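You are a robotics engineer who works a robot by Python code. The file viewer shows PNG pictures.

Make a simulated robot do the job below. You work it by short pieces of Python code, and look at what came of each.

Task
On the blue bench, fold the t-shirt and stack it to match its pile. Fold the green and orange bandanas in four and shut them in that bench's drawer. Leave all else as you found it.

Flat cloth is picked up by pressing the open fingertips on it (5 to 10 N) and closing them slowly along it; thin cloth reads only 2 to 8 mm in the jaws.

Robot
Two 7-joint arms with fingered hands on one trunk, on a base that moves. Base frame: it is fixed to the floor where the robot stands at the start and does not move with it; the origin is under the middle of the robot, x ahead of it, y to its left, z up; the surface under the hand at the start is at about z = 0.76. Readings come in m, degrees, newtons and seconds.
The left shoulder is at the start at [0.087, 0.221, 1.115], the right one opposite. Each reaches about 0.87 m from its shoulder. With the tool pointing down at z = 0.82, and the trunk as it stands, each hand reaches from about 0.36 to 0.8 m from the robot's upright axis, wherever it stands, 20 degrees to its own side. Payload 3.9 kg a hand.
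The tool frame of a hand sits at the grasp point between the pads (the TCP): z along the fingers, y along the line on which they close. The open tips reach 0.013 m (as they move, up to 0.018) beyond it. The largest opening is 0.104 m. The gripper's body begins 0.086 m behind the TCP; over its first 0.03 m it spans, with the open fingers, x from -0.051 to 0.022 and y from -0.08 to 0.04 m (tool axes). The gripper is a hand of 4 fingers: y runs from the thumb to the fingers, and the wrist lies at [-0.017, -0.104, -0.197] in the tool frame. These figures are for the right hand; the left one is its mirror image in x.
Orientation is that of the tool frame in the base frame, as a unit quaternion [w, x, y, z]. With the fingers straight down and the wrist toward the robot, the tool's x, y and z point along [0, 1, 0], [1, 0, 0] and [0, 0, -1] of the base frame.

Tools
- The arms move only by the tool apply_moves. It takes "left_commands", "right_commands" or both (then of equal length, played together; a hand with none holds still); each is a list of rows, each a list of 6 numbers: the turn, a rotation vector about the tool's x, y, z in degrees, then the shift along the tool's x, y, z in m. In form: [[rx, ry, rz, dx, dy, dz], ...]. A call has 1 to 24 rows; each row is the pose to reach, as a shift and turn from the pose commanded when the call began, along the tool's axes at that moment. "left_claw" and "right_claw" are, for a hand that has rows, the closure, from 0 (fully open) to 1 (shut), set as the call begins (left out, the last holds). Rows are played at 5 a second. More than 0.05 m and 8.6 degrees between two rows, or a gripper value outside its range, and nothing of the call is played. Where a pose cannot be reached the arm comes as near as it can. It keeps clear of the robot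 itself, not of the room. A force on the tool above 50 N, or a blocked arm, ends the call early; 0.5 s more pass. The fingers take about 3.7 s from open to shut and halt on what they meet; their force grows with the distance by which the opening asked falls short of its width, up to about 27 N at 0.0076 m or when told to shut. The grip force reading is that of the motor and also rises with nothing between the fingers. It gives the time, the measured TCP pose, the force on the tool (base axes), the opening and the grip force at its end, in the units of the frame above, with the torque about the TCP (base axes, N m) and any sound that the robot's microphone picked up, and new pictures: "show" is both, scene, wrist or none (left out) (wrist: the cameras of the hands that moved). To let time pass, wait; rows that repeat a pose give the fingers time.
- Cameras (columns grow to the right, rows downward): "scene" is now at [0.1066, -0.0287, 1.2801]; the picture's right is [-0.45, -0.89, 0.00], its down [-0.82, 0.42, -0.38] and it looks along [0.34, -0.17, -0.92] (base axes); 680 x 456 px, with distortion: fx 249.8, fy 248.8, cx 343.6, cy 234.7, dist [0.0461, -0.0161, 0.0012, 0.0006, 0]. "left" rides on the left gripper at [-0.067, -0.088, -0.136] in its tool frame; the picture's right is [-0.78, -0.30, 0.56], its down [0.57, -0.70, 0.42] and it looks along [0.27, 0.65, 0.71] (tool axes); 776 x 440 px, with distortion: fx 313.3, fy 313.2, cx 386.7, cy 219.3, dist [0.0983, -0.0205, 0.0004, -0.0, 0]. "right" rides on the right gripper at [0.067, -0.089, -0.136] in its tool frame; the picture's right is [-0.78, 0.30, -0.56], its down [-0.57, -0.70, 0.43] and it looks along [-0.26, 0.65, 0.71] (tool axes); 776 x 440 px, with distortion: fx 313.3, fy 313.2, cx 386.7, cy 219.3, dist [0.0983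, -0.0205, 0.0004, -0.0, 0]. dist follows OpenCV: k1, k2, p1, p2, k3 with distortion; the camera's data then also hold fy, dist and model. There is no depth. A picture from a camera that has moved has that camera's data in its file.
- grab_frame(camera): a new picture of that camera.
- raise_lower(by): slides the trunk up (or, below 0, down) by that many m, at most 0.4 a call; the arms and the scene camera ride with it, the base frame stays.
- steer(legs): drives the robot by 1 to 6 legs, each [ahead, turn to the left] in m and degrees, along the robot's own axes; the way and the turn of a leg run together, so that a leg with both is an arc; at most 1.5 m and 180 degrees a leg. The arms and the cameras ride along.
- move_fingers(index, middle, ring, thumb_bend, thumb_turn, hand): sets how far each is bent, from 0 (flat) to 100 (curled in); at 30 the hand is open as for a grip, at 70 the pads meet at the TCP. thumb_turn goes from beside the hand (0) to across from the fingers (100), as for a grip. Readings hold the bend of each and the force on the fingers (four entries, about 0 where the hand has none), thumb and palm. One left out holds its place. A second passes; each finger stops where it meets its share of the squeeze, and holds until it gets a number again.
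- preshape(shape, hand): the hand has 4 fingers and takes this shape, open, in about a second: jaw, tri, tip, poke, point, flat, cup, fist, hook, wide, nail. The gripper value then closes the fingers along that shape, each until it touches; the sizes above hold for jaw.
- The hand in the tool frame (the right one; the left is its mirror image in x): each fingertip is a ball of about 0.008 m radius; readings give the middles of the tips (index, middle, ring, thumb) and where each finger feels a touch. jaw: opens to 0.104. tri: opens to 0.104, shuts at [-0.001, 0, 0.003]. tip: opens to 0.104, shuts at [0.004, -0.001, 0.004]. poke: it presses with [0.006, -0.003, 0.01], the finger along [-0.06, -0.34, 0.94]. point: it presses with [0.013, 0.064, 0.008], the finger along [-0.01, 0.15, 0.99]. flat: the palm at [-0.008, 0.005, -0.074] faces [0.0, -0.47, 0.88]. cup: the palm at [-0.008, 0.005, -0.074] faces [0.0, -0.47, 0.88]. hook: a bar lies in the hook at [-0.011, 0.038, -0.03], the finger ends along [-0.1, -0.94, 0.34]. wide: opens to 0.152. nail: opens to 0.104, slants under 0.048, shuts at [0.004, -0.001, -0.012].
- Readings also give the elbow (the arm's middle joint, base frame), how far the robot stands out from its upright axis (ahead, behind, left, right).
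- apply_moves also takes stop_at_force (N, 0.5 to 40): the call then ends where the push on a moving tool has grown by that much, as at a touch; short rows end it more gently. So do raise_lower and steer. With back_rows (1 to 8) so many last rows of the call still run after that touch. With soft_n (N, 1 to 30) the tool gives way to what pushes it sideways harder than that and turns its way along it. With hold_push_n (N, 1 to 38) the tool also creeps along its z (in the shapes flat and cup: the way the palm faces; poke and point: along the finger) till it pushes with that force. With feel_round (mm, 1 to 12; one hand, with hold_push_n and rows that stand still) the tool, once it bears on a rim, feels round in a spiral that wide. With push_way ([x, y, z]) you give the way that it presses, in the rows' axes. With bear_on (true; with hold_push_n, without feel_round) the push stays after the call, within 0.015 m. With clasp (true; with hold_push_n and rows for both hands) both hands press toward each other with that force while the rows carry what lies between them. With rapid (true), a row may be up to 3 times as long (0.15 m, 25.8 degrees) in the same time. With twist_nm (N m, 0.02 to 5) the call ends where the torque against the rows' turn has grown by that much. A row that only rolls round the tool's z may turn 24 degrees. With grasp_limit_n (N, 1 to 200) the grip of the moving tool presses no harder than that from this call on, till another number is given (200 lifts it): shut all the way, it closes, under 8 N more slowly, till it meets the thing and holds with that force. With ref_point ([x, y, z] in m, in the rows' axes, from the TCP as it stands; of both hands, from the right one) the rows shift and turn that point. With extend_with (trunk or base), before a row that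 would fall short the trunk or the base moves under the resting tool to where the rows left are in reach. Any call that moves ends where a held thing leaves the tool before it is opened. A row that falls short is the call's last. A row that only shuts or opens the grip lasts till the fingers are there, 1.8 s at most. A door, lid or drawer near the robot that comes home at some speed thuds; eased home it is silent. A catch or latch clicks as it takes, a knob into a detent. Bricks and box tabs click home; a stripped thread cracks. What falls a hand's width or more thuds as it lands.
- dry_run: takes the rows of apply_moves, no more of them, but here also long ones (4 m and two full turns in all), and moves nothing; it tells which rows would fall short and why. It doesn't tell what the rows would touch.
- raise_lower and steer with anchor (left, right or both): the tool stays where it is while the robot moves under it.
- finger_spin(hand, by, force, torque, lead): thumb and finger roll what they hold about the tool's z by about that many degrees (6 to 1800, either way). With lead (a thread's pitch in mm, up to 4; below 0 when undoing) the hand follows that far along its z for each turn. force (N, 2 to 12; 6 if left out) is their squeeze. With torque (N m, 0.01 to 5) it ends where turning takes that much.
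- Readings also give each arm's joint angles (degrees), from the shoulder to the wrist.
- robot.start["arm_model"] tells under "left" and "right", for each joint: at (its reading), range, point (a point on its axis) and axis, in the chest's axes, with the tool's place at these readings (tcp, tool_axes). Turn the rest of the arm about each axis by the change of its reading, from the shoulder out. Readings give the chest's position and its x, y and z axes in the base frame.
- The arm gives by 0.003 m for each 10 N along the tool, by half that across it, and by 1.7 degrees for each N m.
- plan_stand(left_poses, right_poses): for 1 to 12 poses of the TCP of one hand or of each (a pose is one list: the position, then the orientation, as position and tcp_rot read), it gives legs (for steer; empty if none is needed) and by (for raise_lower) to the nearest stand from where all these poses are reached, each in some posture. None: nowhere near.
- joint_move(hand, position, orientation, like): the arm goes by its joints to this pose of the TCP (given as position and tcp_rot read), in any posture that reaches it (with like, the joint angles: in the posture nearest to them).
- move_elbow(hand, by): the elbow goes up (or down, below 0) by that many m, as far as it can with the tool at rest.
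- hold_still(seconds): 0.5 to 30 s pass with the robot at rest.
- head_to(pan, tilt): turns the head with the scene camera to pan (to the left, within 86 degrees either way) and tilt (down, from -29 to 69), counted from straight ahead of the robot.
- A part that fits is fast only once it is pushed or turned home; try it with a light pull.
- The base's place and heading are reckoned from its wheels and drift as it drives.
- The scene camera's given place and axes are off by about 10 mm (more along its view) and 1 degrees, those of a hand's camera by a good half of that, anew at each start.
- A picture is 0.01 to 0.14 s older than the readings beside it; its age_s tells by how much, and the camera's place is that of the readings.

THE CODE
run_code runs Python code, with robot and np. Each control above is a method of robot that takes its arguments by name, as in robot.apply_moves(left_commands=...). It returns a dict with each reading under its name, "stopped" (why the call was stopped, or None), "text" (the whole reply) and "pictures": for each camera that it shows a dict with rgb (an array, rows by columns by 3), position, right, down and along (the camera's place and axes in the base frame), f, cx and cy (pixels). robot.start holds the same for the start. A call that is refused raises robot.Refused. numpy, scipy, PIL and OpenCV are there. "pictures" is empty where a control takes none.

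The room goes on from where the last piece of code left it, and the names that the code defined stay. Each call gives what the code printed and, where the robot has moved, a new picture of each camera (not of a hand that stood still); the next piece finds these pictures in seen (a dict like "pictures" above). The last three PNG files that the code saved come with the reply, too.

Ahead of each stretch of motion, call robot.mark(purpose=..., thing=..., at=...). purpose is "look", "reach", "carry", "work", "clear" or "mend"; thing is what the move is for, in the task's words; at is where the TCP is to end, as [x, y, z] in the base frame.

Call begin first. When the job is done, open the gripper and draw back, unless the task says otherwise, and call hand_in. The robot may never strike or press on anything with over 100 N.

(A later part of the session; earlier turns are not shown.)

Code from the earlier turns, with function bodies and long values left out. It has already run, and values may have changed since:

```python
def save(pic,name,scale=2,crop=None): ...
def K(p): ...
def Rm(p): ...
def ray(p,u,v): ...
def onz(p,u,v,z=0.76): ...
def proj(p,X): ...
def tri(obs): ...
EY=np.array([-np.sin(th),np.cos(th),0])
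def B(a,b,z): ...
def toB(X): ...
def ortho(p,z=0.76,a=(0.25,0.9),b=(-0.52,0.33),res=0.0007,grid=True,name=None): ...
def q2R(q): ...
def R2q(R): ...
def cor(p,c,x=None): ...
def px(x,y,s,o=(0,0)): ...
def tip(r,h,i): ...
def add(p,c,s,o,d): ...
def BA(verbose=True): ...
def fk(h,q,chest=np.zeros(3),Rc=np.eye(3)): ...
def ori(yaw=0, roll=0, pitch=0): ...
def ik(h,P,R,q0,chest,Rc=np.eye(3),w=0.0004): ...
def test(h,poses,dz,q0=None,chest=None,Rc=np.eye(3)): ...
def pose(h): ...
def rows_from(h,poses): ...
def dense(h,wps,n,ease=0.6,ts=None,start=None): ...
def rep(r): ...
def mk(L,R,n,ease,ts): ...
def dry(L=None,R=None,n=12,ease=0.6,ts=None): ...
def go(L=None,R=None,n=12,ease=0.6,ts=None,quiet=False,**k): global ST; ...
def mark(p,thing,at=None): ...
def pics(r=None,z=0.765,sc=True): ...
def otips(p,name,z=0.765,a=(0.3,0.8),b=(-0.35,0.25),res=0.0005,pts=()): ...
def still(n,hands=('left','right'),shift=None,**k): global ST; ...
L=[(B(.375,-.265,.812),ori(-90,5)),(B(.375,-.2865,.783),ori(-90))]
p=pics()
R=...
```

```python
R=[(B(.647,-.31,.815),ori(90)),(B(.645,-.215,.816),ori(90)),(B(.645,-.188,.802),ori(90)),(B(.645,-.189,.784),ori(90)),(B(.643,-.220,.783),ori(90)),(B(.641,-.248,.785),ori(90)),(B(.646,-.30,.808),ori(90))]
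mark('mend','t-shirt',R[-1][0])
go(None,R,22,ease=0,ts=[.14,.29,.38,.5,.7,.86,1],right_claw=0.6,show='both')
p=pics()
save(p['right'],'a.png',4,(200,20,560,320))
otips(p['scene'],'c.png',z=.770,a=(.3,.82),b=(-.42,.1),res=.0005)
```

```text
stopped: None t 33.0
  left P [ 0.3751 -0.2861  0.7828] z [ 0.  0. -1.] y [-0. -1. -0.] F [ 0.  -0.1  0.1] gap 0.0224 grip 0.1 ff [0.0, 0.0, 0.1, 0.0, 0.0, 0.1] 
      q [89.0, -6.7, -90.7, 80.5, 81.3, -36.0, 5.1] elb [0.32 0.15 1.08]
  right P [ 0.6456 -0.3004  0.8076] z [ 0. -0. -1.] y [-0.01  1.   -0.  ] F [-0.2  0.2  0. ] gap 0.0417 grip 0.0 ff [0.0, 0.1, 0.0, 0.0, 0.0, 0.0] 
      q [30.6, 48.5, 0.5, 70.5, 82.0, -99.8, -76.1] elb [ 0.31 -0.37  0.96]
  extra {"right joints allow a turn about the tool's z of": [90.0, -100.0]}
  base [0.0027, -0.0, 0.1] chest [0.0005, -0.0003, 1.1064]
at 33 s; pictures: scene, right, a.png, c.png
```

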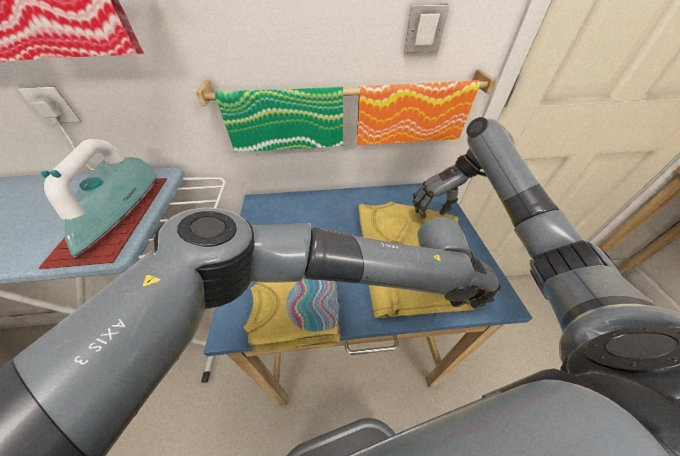

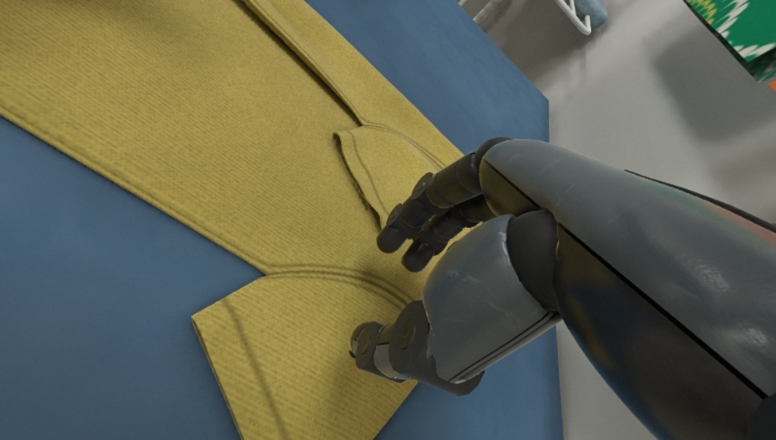

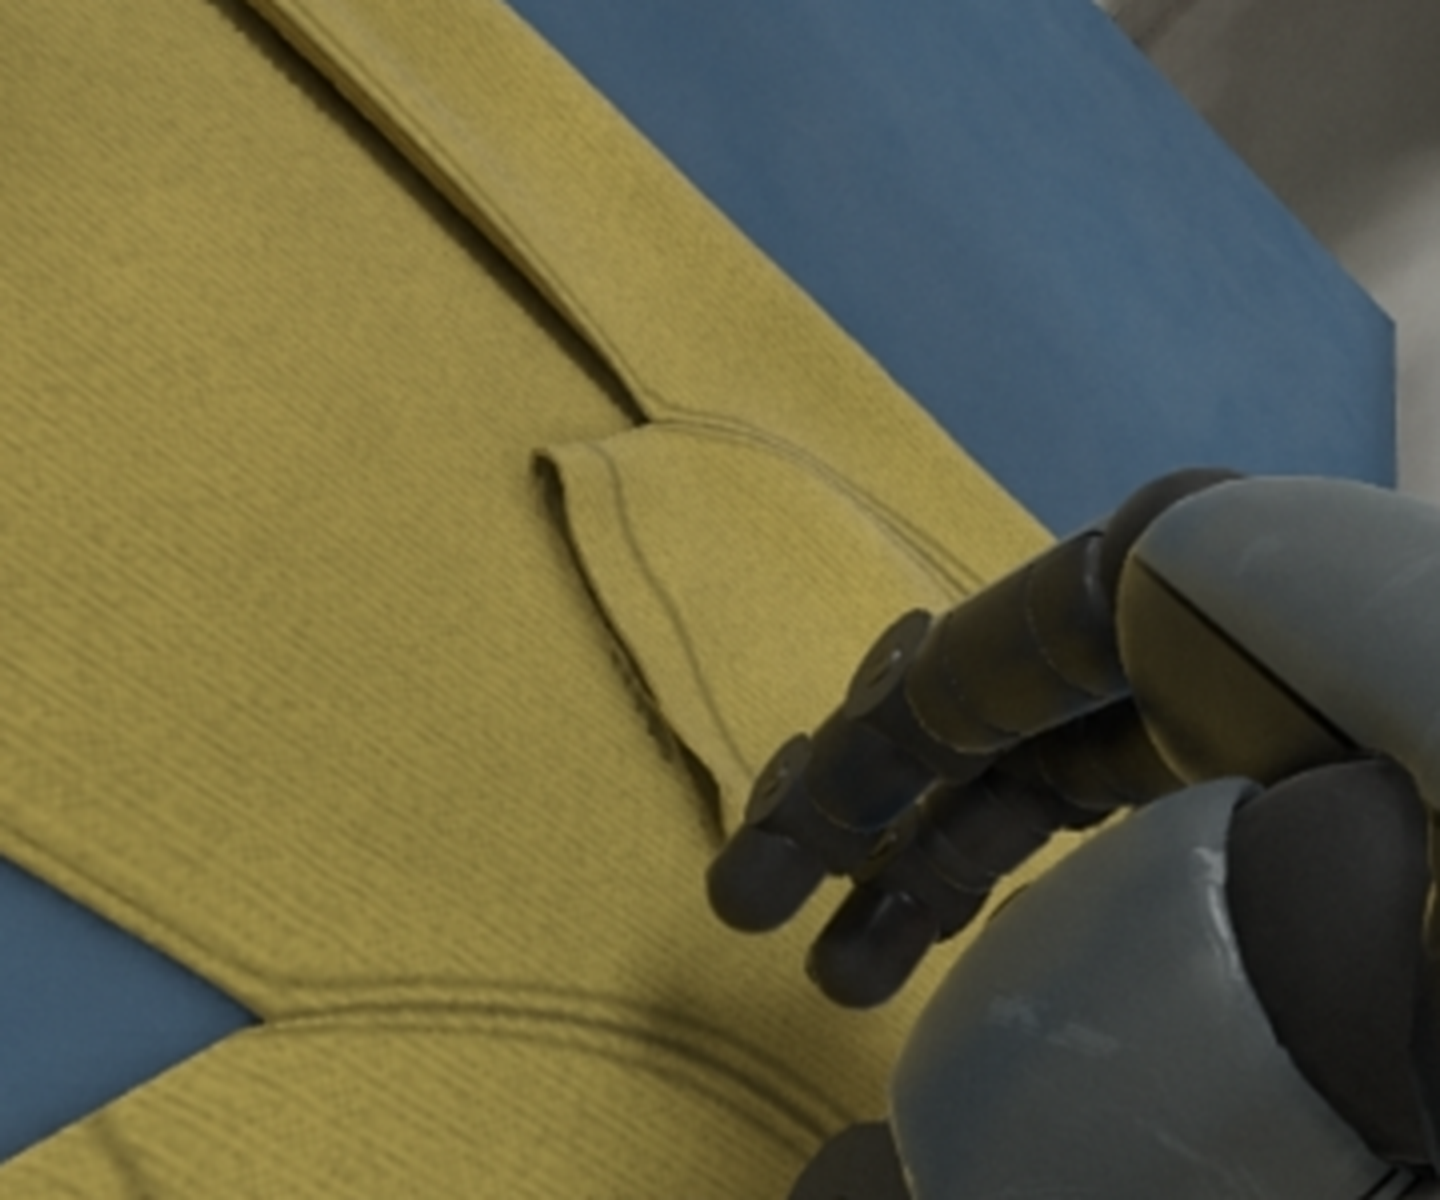

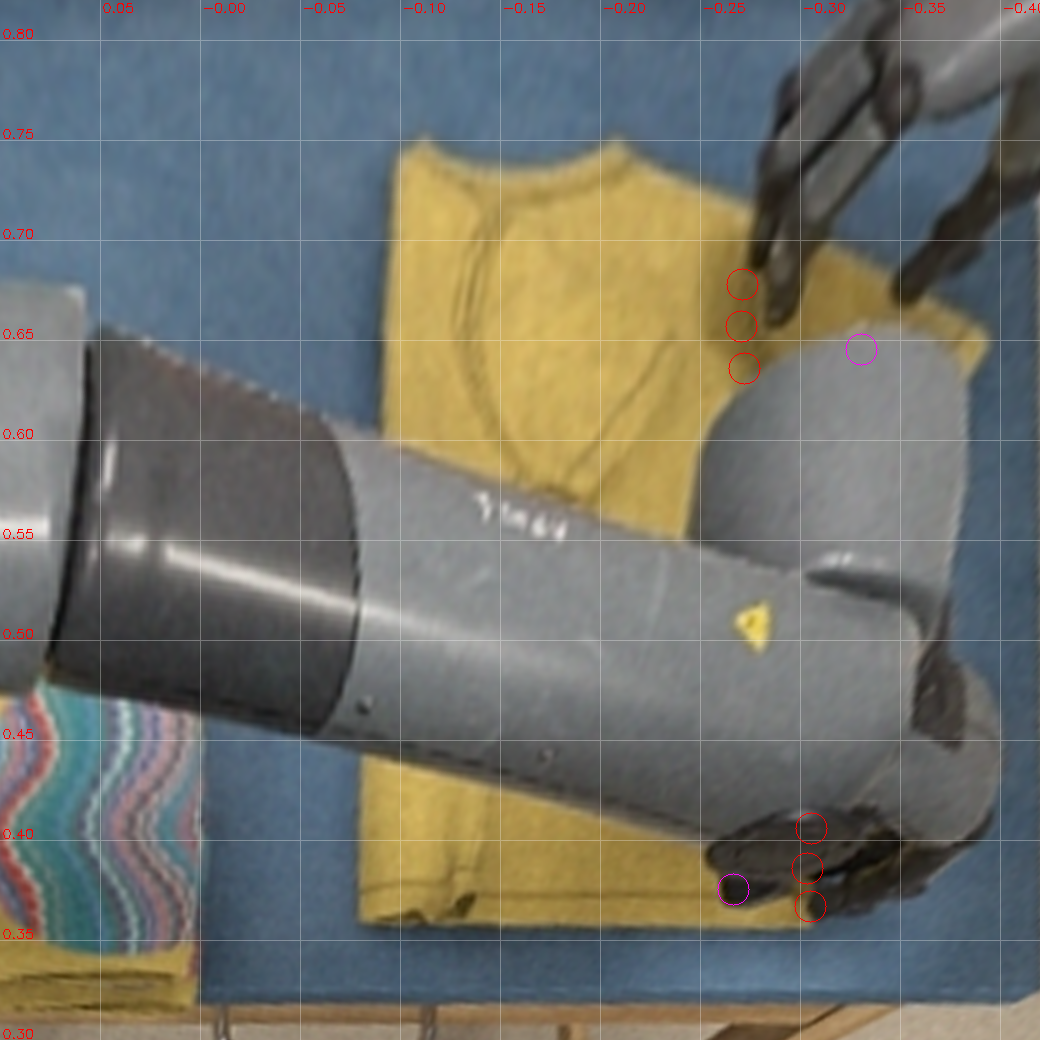

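```python
mark('reach','t-shirt',B(.649,-.373,.776))
go([(B(.375,-.2868,.7815),ori(-90)),(B(.375,-.2872,.779),ori(-90))],[(B(.648,-.356,.80),ori(90)),(B(.649,-.372,.779),ori(90))],6,ts=[.55,1],ease=.4,right_claw=0.78,quiet=True)
still(5,hold_push_n=6)
mark('work','t-shirt',B(.649,-.363,.776))
still(7,shift=dict(left=0.009*EY,right=0.009*EY),_m=5,hold_push_n=6,left_claw=1.0,right_claw=1.0,show='both')
p=pics()
save(p['left'],'a.png',4,(280,150,560,400));save(p['right'],'b.png',4,(200,140,480,400))
```

```text
stopped: None t 36.0
  left P [ 0.3746 -0.2874  0.775 ] z [-0. -0. -1.] y [-0. -1.  0.] F [0.2 0.6 7.1] gap 0.0204 grip 0.0 ff [0.1, 0.0, 0.0, 0.1, 0.1, 0.1] 
      q [88.0, -7.7, -91.0, 78.8, 81.9, -35.8, 3.9] elb [0.32 0.15 1.07]
  right P [ 0.6484 -0.3712  0.7755] z [-0.    0.01 -1.  ] y [0.   1.   0.01] F [ 0.1 -0.3  7.4] gap 0.0218 grip 0.1 ff [0.0, 0.0, 0.1, 0.0, 0.0, 0.0] 
      q [36.6, 50.7, -1.0, 49.9, 80.9, -99.7, -91.4] elb [ 0.33 -0.37  0.99]
  extra {'left_mean force': [0.13, 0.2, 3.96], 'right_mean force': [-0.02, -0.2, 4.08], "left joints allow a turn about the tool's z of": [10.0, 0.0], "right joints allow a turn about the tool's z of": [100.0, -10.0]}
  base [0.0027, -0.0, 0.1] chest [-0.0011, 0.0011, 1.1063]
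stopped: None t 37.9
  left P [ 0.3737 -0.2794  0.7757] z [-0. -0. -1.] y [-0. -1.  0.] F [ 0.1 -0.6  6.7] gap 0.0 grip 27.2 ff [0.0, 0.1, 0.0, 0.1, 0.0, 0.1] 
      q [87.7, -5.7, -91.4, 81.4, 80.8, -35.4, 4.8] elb [0.32 0.16 1.07]
  right P [ 0.6482 -0.3629  0.7757] z [-0.  0. -1.] y [0. 1. 0.] F [-0.6 -0.5  5.8] gap 0.0 grip 26.9 ff [0.0, 0.1, 0.0, 0.1, 0.0, 0.0] 
      q [35.4, 50.2, -0.7, 52.6, 80.9, -99.4, -89.6] elb [ 0.33 -0.37  0.98]
  extra {'left_mean force': [0.01, -1.1, 6.5], 'right_mean force': [-0.38, -0.6, 6.83], "left joints allow a turn about the tool's z of": [20.0, -60.0], "right joints allow a turn about the tool's z of": [100.0, -20.0]}
  base [0.0027, -0.0, 0.1] chest [-0.0011, 0.0009, 1.1062]
at 38 s; pictures: scene, right, left, a.png, b.png
```

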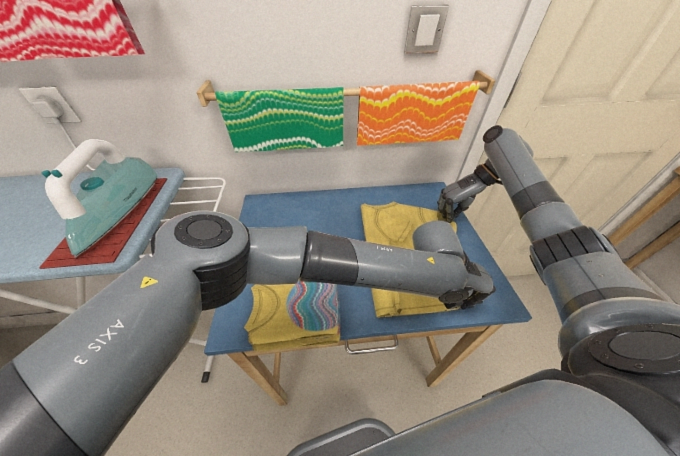

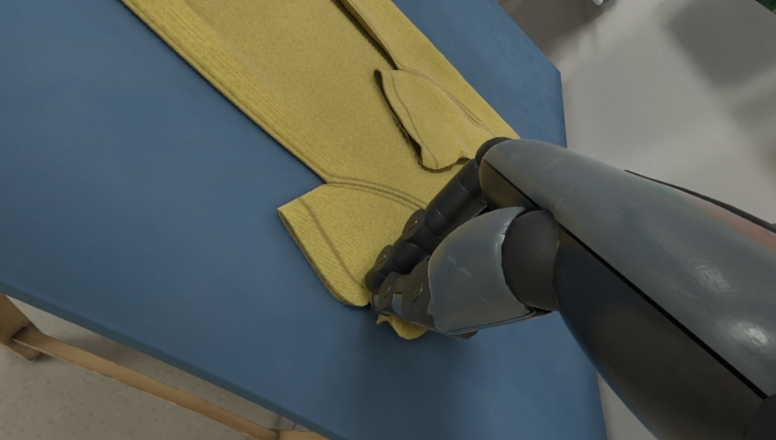

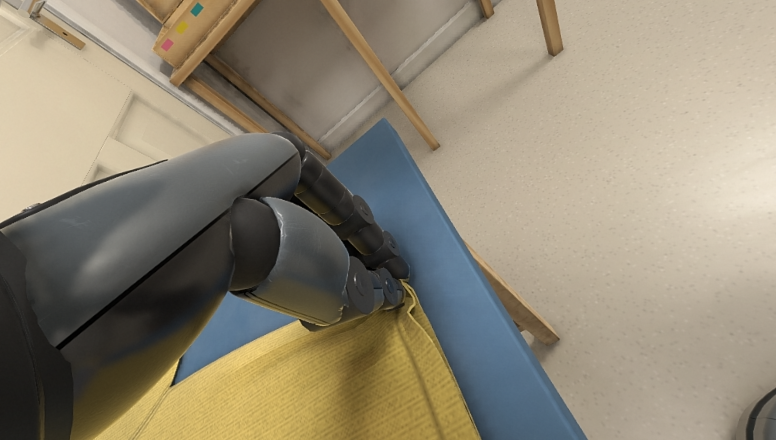

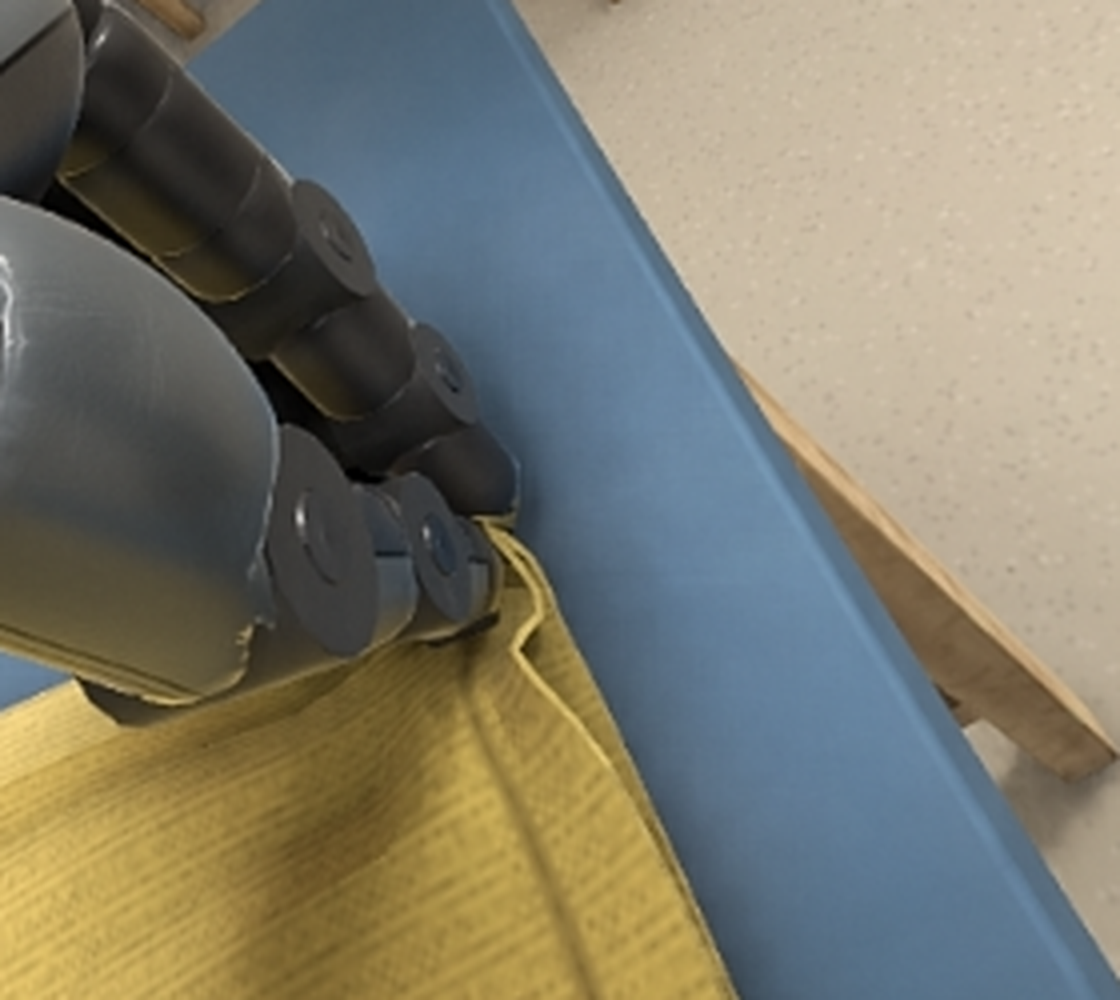

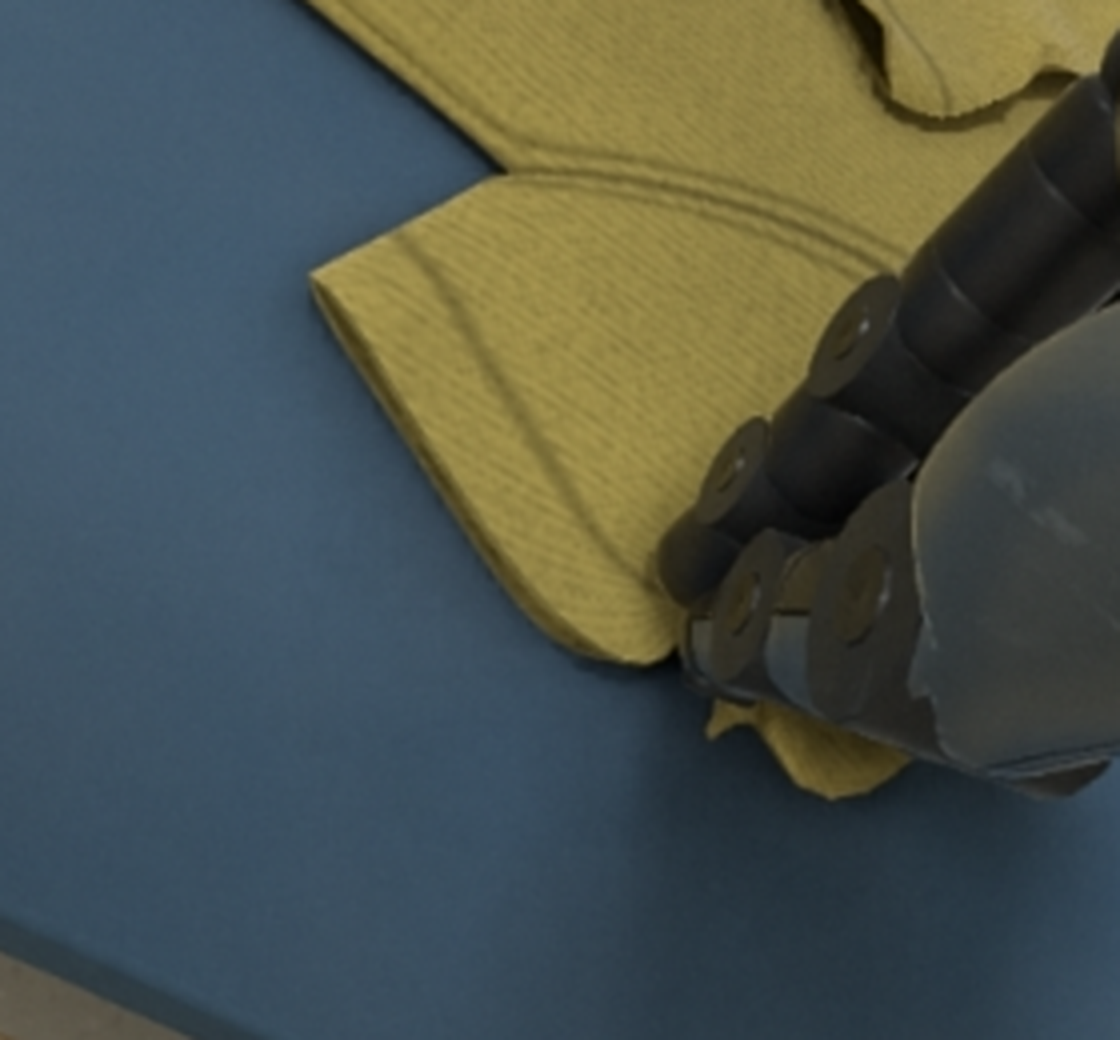

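```python
L=[(B(.374,-.268,.799),ori(-90,-7)),(B(.374,-.238,.813),ori(-90,-16)),(B(.374,-.207,.803),ori(-90,-25))]
R=[(B(.650,-.322,.830),ori(90,-9)),(B(.652,-.25,.862),ori(90,-21)),(B(.651,-.182,.830),ori(90,-33))]
dry(L,R,13,ts=[.33,.66,1],ease=.5)
mark('work','t-shirt',R[-1][0])
go(L,R,13,ts=[.33,.66,1],ease=.5,show='both')
p=pics()
otips(p['scene'],'a.png',z=.770,a=(.3,.82),b=(-.42,.1),res=.0005)
otips(p['left'],'b.png',z=.768,a=(.3,.65),b=(-.35,.0),res=.0004)
otips(p['right'],'c.png',z=.770,a=(.4,.82),b=(-.42,.0),res=.0005)
```

```text
every row is in reach
left fingertips at the last pose, as now bent (base frame): [[0.317, -0.281, 0.798], [0.334, -0.286, 0.797], [0.353, -0.285, 0.8], [0.328, -0.274, 0.794]]
right fingertips at the last pose, as now bent (base frame): [[0.593, -0.311, 0.822], [0.611, -0.315, 0.823], [0.629, -0.317, 0.826], [0.601, -0.316, 0.826]]
stopped: None t 41.5
  left P [ 0.3746 -0.2059  0.7994] z [-0.01 -0.42 -0.91] y [ 0.   -0.91  0.42] F [ 1.2 -0.9 -0.6] gap 0.0 grip 26.7 ff [0.1, 0.0, 0.0, 0.0, 0.0, 0.0] 
      q [73.0, 20.1, -92.9, 105.4, 64.1, -12.4, 5.6] elb [0.31 0.3  1.03]
  right P [ 0.652  -0.1819  0.8262] z [-0.   -0.55 -0.84] y [-0.    0.84 -0.55] F [-0.7 -0.1 -0.3] gap 0.0 grip 2.9 ff [0.0, 0.1, 0.0, 0.0, 0.0, 0.0] 
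      q [44.1, 43.6, -28.6, 83.5, 60.9, -102.3, -48.2] elb [ 0.36 -0.32  0.98]
  extra {"left joints allow a turn about the tool's z of": [0.0, -70.0], "right joints allow a turn about the tool's z of": [80.0, -70.0]}
  base [0.0027, -0.0, 0.1] chest [0.0004, -0.0002, 1.1055]
at 42 s; pictures: scene, right, left, a.png, b.png, c.png
```

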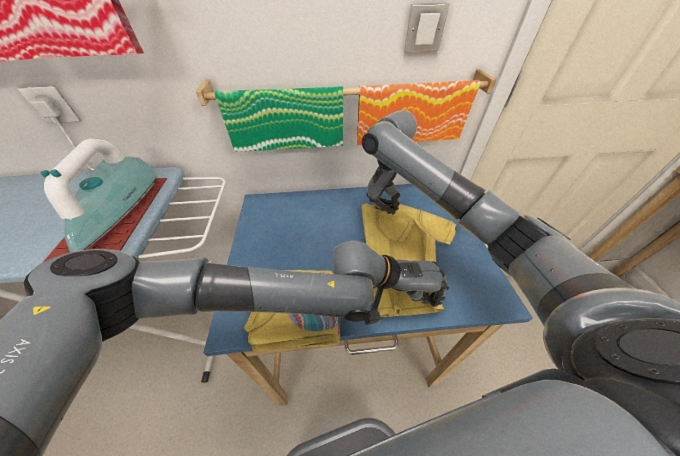

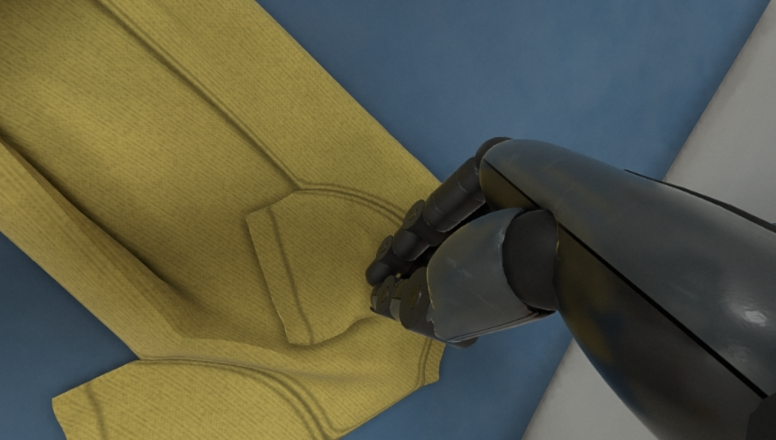

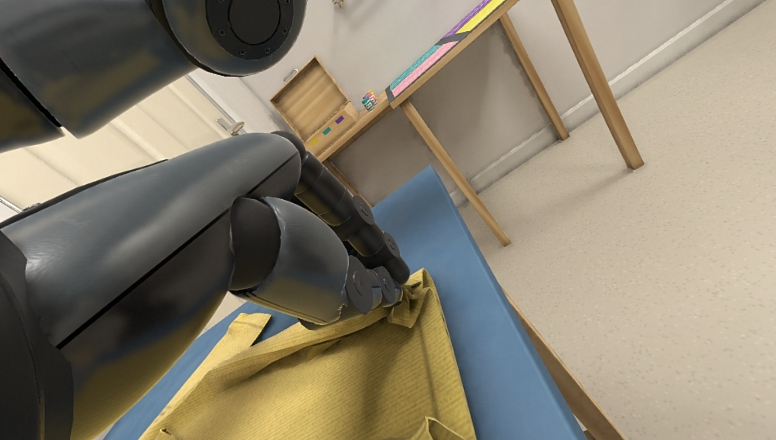

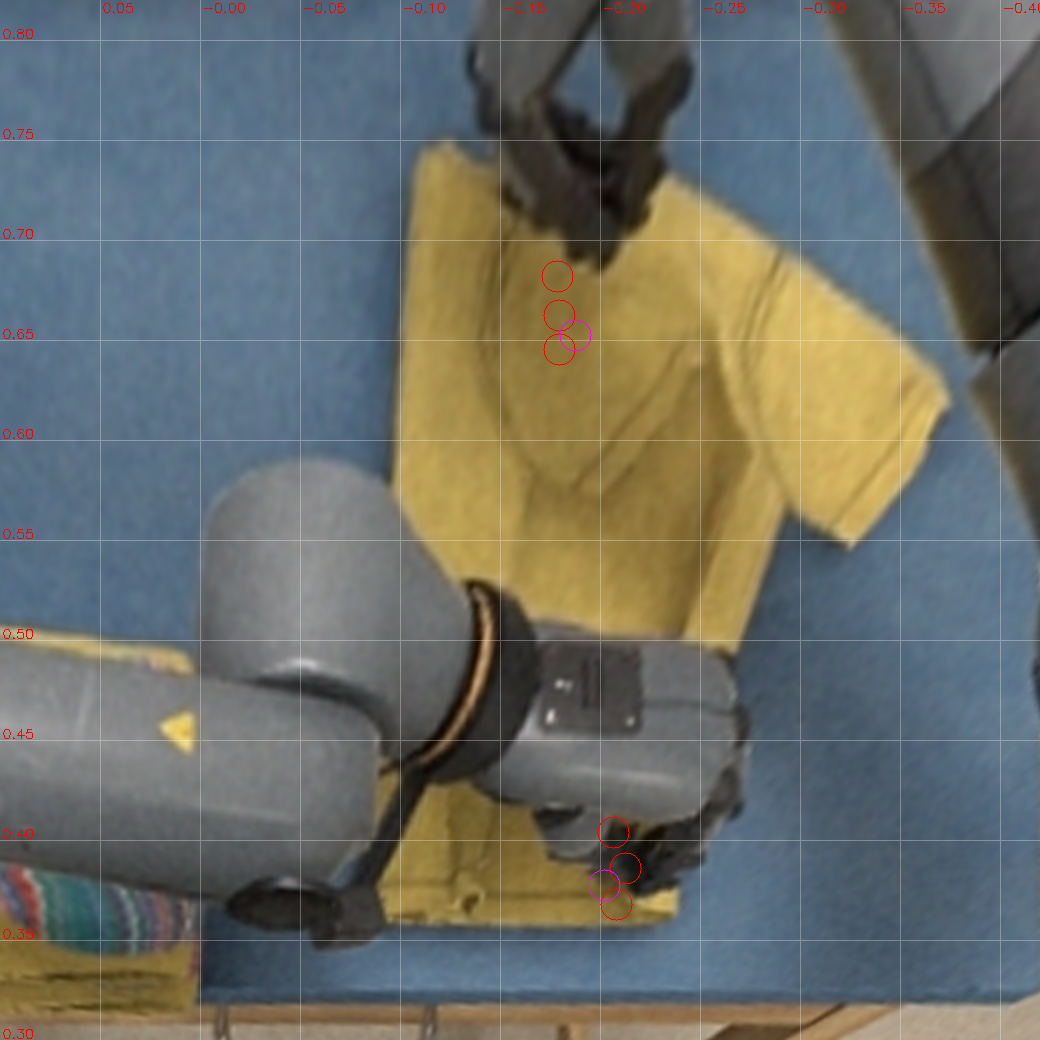

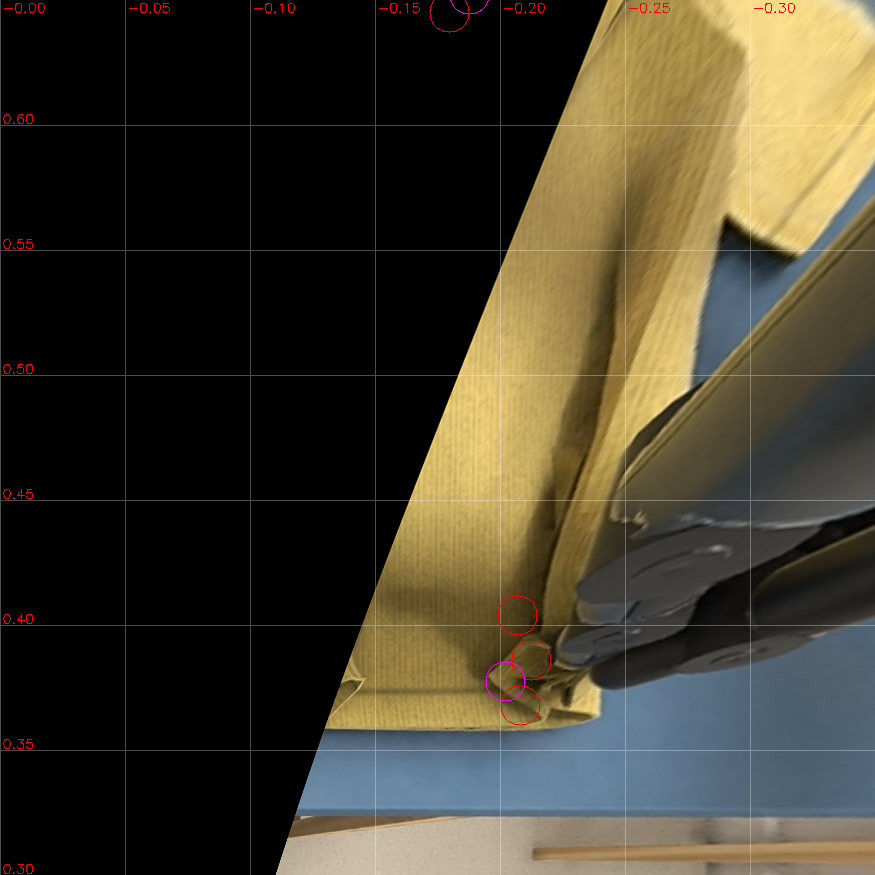

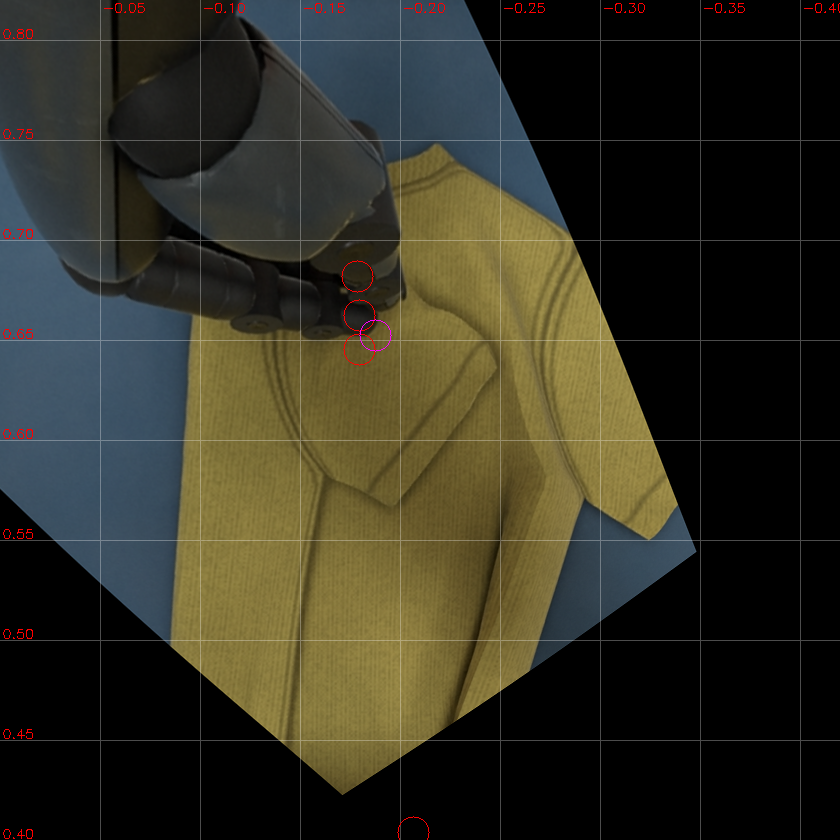

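```python
R=[(B(.625,-.30,.825),ori(90,-8)),(B(.616,-.334,.786),ori(90))]
mark('mend','t-shirt',R[-1][0])
go(None,R,10,ts=[.68,1],ease=.6,right_claw=0.66,show='both')
p=pics()
otips(p['right'],'a.png',z=.767,a=(.45,.78),b=(-.42,-.1),res=.0004)
```

```text
stopped: None t 44.1
  left P [ 0.3746 -0.2062  0.7995] z [-0.01 -0.42 -0.91] y [ 0.   -0.91  0.42] F [ 1.1 -0.8 -0.5] gap 0.0 grip 26.8 ff [0.0, 0.0, 0.1, 0.0, 0.0, 0.0] 
      q [73.1, 20.0, -92.9, 105.3, 64.1, -12.5, 5.6] elb [0.31 0.3  1.03]
  right P [ 0.6151 -0.3335  0.7846] z [-0.  0. -1.] y [-0.  1.  0.] F [ 0.2 -0.1  0.2] gap 0.0364 grip 0.0 ff [0.1, 0.0, 0.1, 0.0, 0.0, 0.0] 
      q [22.6, 52.9, 1.3, 74.1, 87.3, -97.3, -78.6] elb [ 0.28 -0.4   0.96]
  extra {"right joints allow a turn about the tool's z of": [160.0, -110.0]}
  base [0.0027, -0.0, 0.1] chest [0.0003, -0.0003, 1.1055]
at 44 s; pictures: scene, right, a.png
```

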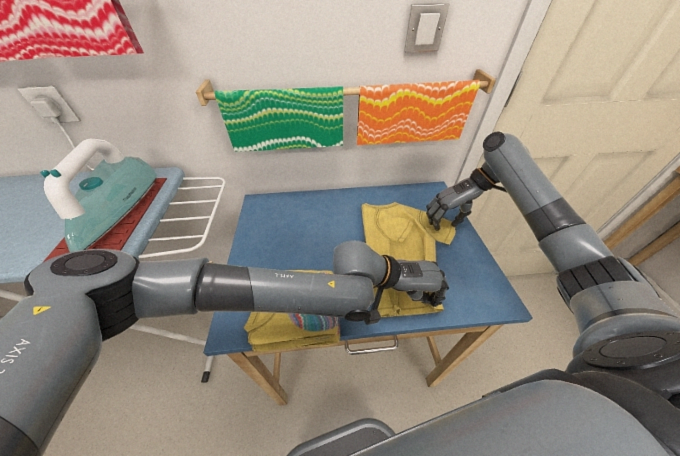

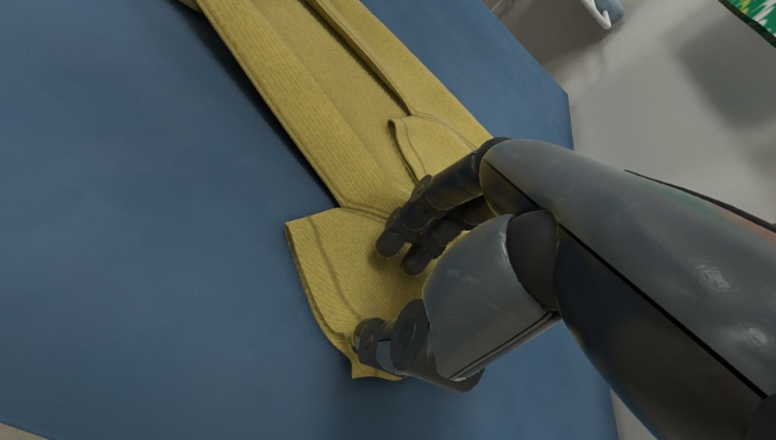

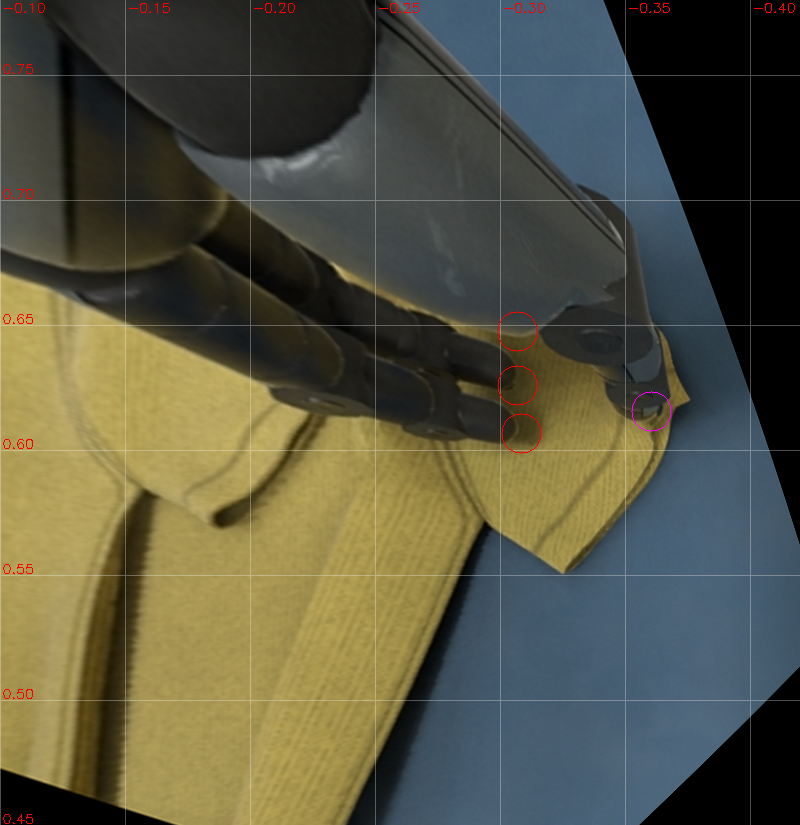

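```python
mark('mend','t-shirt',B(.619,-.32,.776))
still(6,hands=('right',),shift=dict(right=B(.003,.003,-.004)),_m=2,hold_push_n=7)
still(9,hands=('right',),shift=dict(right=0.010*EY),_m=7,hold_push_n=7,right_claw=1.0,show='wrist')
p=pics()
save(p['right'],'b.png',4,(200,140,480,400))
```

```text
stopped: None t 45.8
  left P [ 0.3737 -0.206   0.8   ] z [-0.01 -0.42 -0.91] y [ 0.   -0.91  0.42] F [ 1.3 -0.8 -0.9] gap 0.0 grip 27.3 ff [0.1, 0.0, 0.0, 0.0, 0.0, 0.1] 
      q [73.1, 20.0, -92.9, 105.3, 64.1, -12.5, 5.6] elb [0.31 0.3  1.03]
  right P [ 0.6187 -0.3307  0.776 ] z [ 0.01  0.   -1.  ] y [-0.  1.  0.] F [-1.  -0.5  7.2] gap 0.0342 grip 0.1 ff [0.0, 0.0, 0.1, 0.0, 0.0, 0.1] 
      q [23.4, 52.1, 0.3, 72.3, 86.4, -96.4, -79.8] elb [ 0.29 -0.39  0.96]
  extra {'left_mean force': [1.01, -1.01, -0.72], 'right_mean force': [-0.92, 0.07, 5.8], "right joints allow a turn about the tool's z of": [140.0, -100.0]}
  base [0.0027, -0.0, 0.1] chest [-0.0008, 0.0004, 1.1055]
stopped: None t 48.1
  left P [ 0.3739 -0.2062  0.8   ] z [-0.01 -0.42 -0.91] y [ 0.   -0.91  0.42] F [ 1.3 -0.9 -0.8] gap 0.0 grip 26.8 ff [0.1, 0.1, 0.0, 0.1, 0.0, 0.0] 
      q [73.1, 20.0, -92.9, 105.3, 64.2, -12.5, 5.6] elb [0.31 0.3  1.03]
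  right P [ 0.6187 -0.3209  0.776 ] z [ 0.  0. -1.] y [-0.  1.  0.] F [-0.6 -0.5  6.4] gap 0.0 grip 26.9 ff [0.0, 0.1, 0.0, 0.0, 0.1, 0.0] 
      q [23.1, 51.6, 0.0, 74.0, 86.1, -95.9, -78.3] elb [ 0.28 -0.39  0.96]
  extra {'left_mean force': [1.12, -1.05, -0.71], 'right_mean force': [-0.95, 0.1, 7.15], "right joints allow a turn about the tool's z of": [130.0, -110.0]}
  base [0.0027, -0.0, 0.1] chest [-0.0007, 0.0001, 1.1055]
at 48 s; pictures: scene, right, b.png
```

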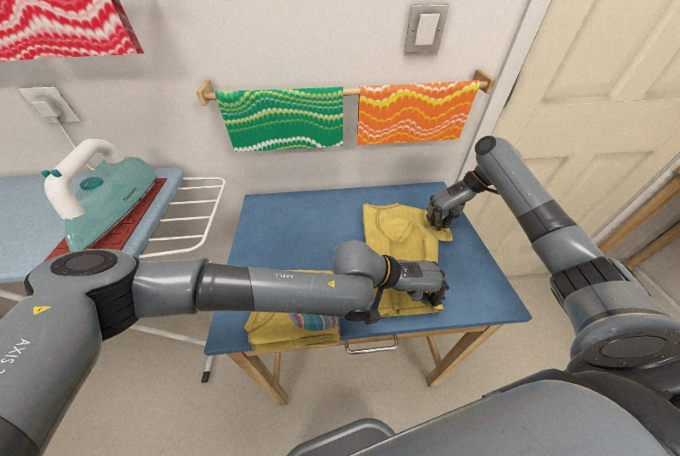

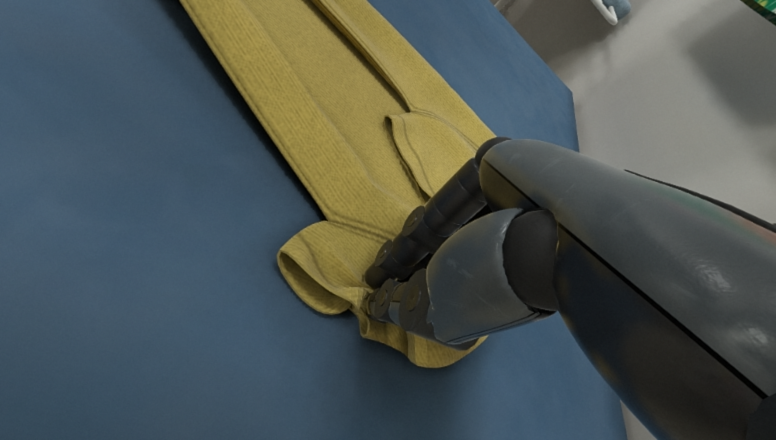

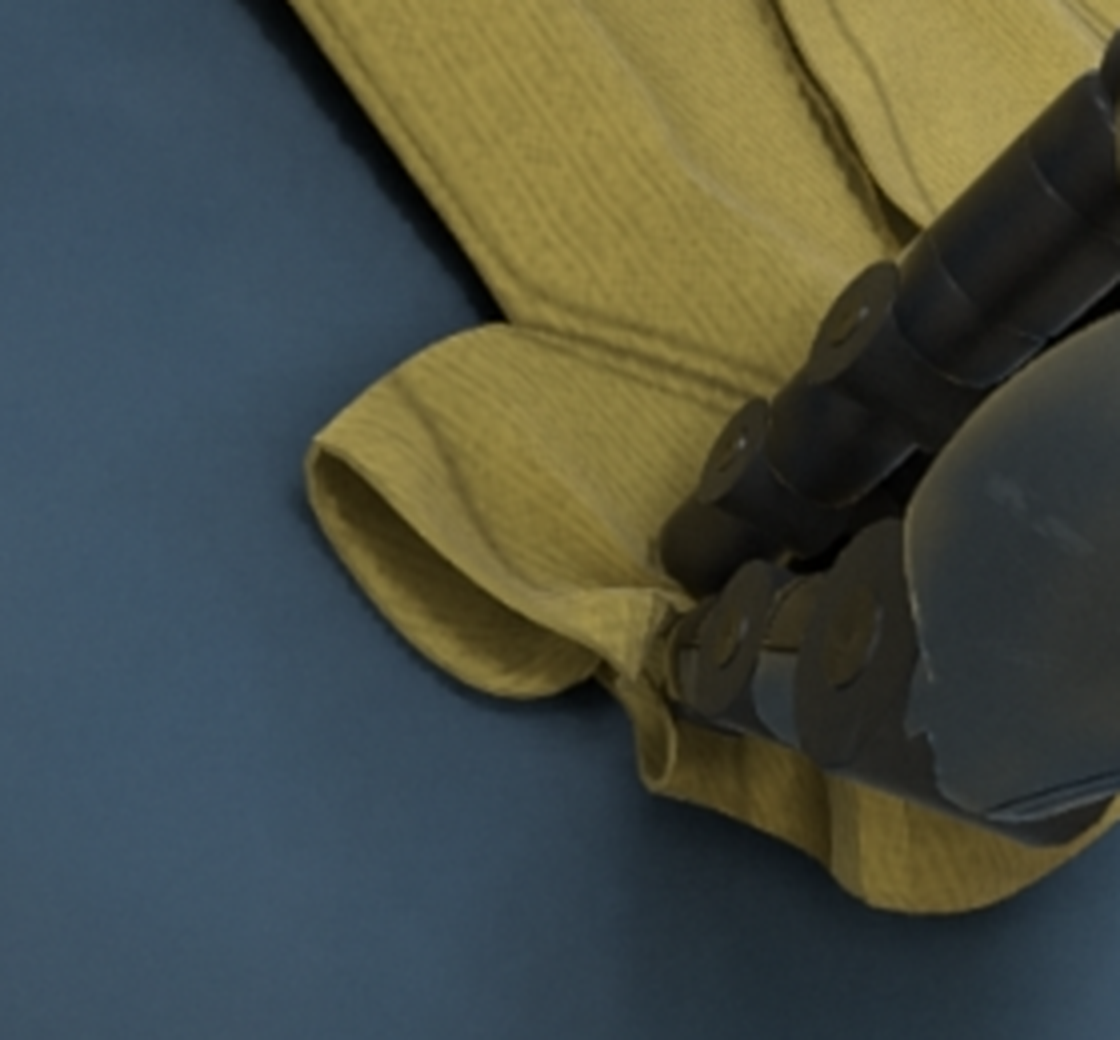

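```python
R=[(B(.632,-.303,.824),ori(90,-9)),(B(.643,-.25,.850),ori(90,-21)),(B(.643,-.195,.826),ori(90,-33))]
mark('work','t-shirt',R[-1][0])
go(None,R,12,ts=[.33,.66,1],ease=.5,show='both')
p=pics()
otips(p['scene'],'a.png',z=.770,a=(.3,.82),b=(-.42,.1),res=.0005)
```

```text
stopped: None t 51.1
  left P [ 0.375  -0.2062  0.7996] z [-0.01 -0.42 -0.91] y [ 0.   -0.91  0.42] F [ 1.  -0.5 -0.8] gap 0.0 grip 26.6 ff [0.1, 0.0, 0.0, 0.0, 0.0, 0.1] 
      q [73.1, 20.0, -92.9, 105.3, 64.1, -12.5, 5.7] elb [0.31 0.3  1.03]
  right P [ 0.643  -0.1949  0.822 ] z [-0.   -0.54 -0.84] y [ 0.01  0.84 -0.54] F [-0.7  0.1 -0.5] gap 0.0 grip 27.0 ff [0.0, 0.0, 0.1, 0.0, 0.1, 0.0] 
      q [41.1, 45.5, -27.2, 86.6, 61.4, -101.9, -48.0] elb [ 0.35 -0.33  0.98]
  extra {"right joints allow a turn about the tool's z of": [80.0, -80.0]}
  base [0.0027, -0.0, 0.1] chest [0.0001, 0.0002, 1.1053]
at 51 s; pictures: scene, right, a.png
```

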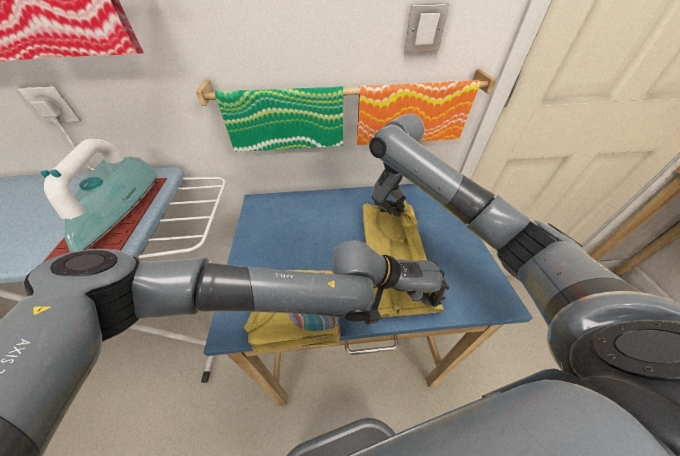

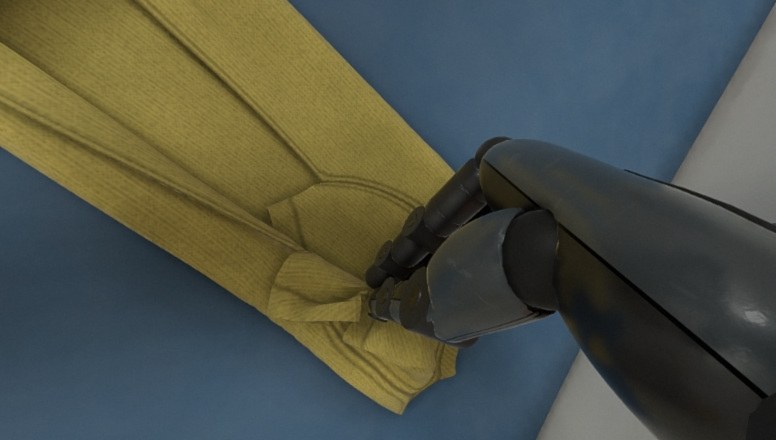

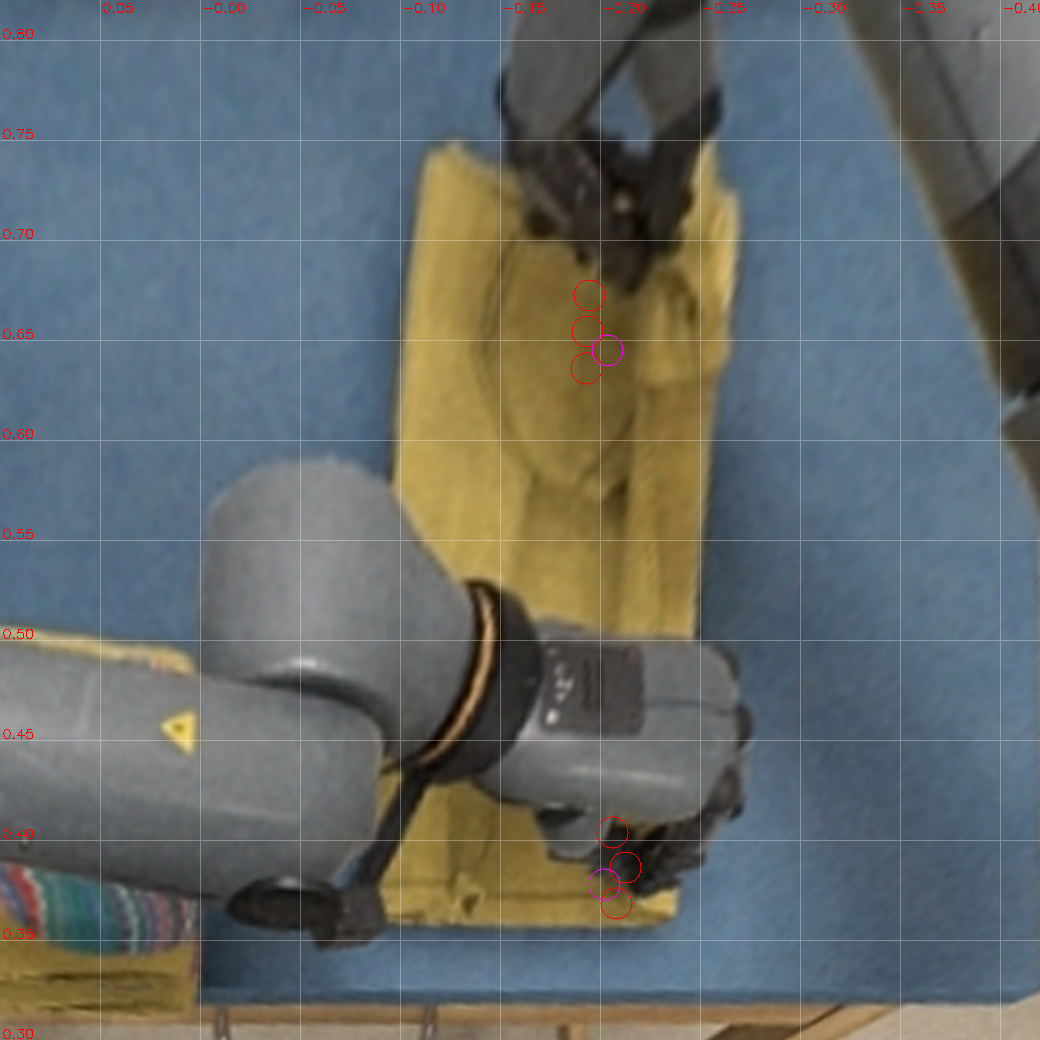

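```python
mark('work','t-shirt',B(.641,-.176,.793))
go([(B(.374,-.192,.787),ori(-90,-30))],[(B(.641,-.176,.793),ori(90,-38))],5,ease=.5,quiet=True)
L=[(B(.374,-.187,.795),ori(-90,-27)),(B(.374,-.168,.800),ori(-90,-18)),(B(.376,-.13,.835),ori(-85,-8))]
R=[(B(.641,-.171,.801),ori(90,-34)),(B(.641,-.166,.812),ori(90,-22)),(B(.641,-.18,.835),ori(90,-5))]
mark('clear','t-shirt',R[-1][0])
go(L,R,12,ts=[.38,.68,1],ease=.2,left_claw=0.74,right_claw=0.6,show='both')
p=pics()
otips(p['scene'],'a.png',z=.770,a=(.3,.82),b=(-.42,.1),res=.0005)
save(p['right'],'b.png',2.4)
```

```text
stopped: None t 55.7
  left P [ 0.3761 -0.1297  0.8347] z [ 0.   -0.14 -0.99] y [ 0.09 -0.99  0.14] F [ 0.2 -0.1 -0.6] gap 0.0263 grip 0.0 ff [0.1, 0.0, 0.0, 0.0, 0.0, 0.0] 
      q [83.8, 30.8, -91.8, 118.3, 66.9, -29.1, 16.7] elb [0.31 0.34 1.11]
  right P [ 0.6416 -0.1804  0.8358] z [ 0.01 -0.09 -1.  ] y [ 0.    1.   -0.09] F [0. 0. 0.] gap 0.042 grip 0.0 ff [0.0, 0.0, 0.1, 0.0, 0.0, 0.0] 
      q [32.6, 45.2, -9.1, 87.0, 78.5, -95.1, -56.4] elb [ 0.32 -0.35  0.96]
  extra {"left joints allow a turn about the tool's z of": [0.0, -150.0], "right joints allow a turn about the tool's z of": [100.0, -130.0]}
  base [0.0027, -0.0, 0.1] chest [0.0003, 0.0001, 1.1071]
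at 56 s; pictures: scene, right, left, a.png, b.png
```

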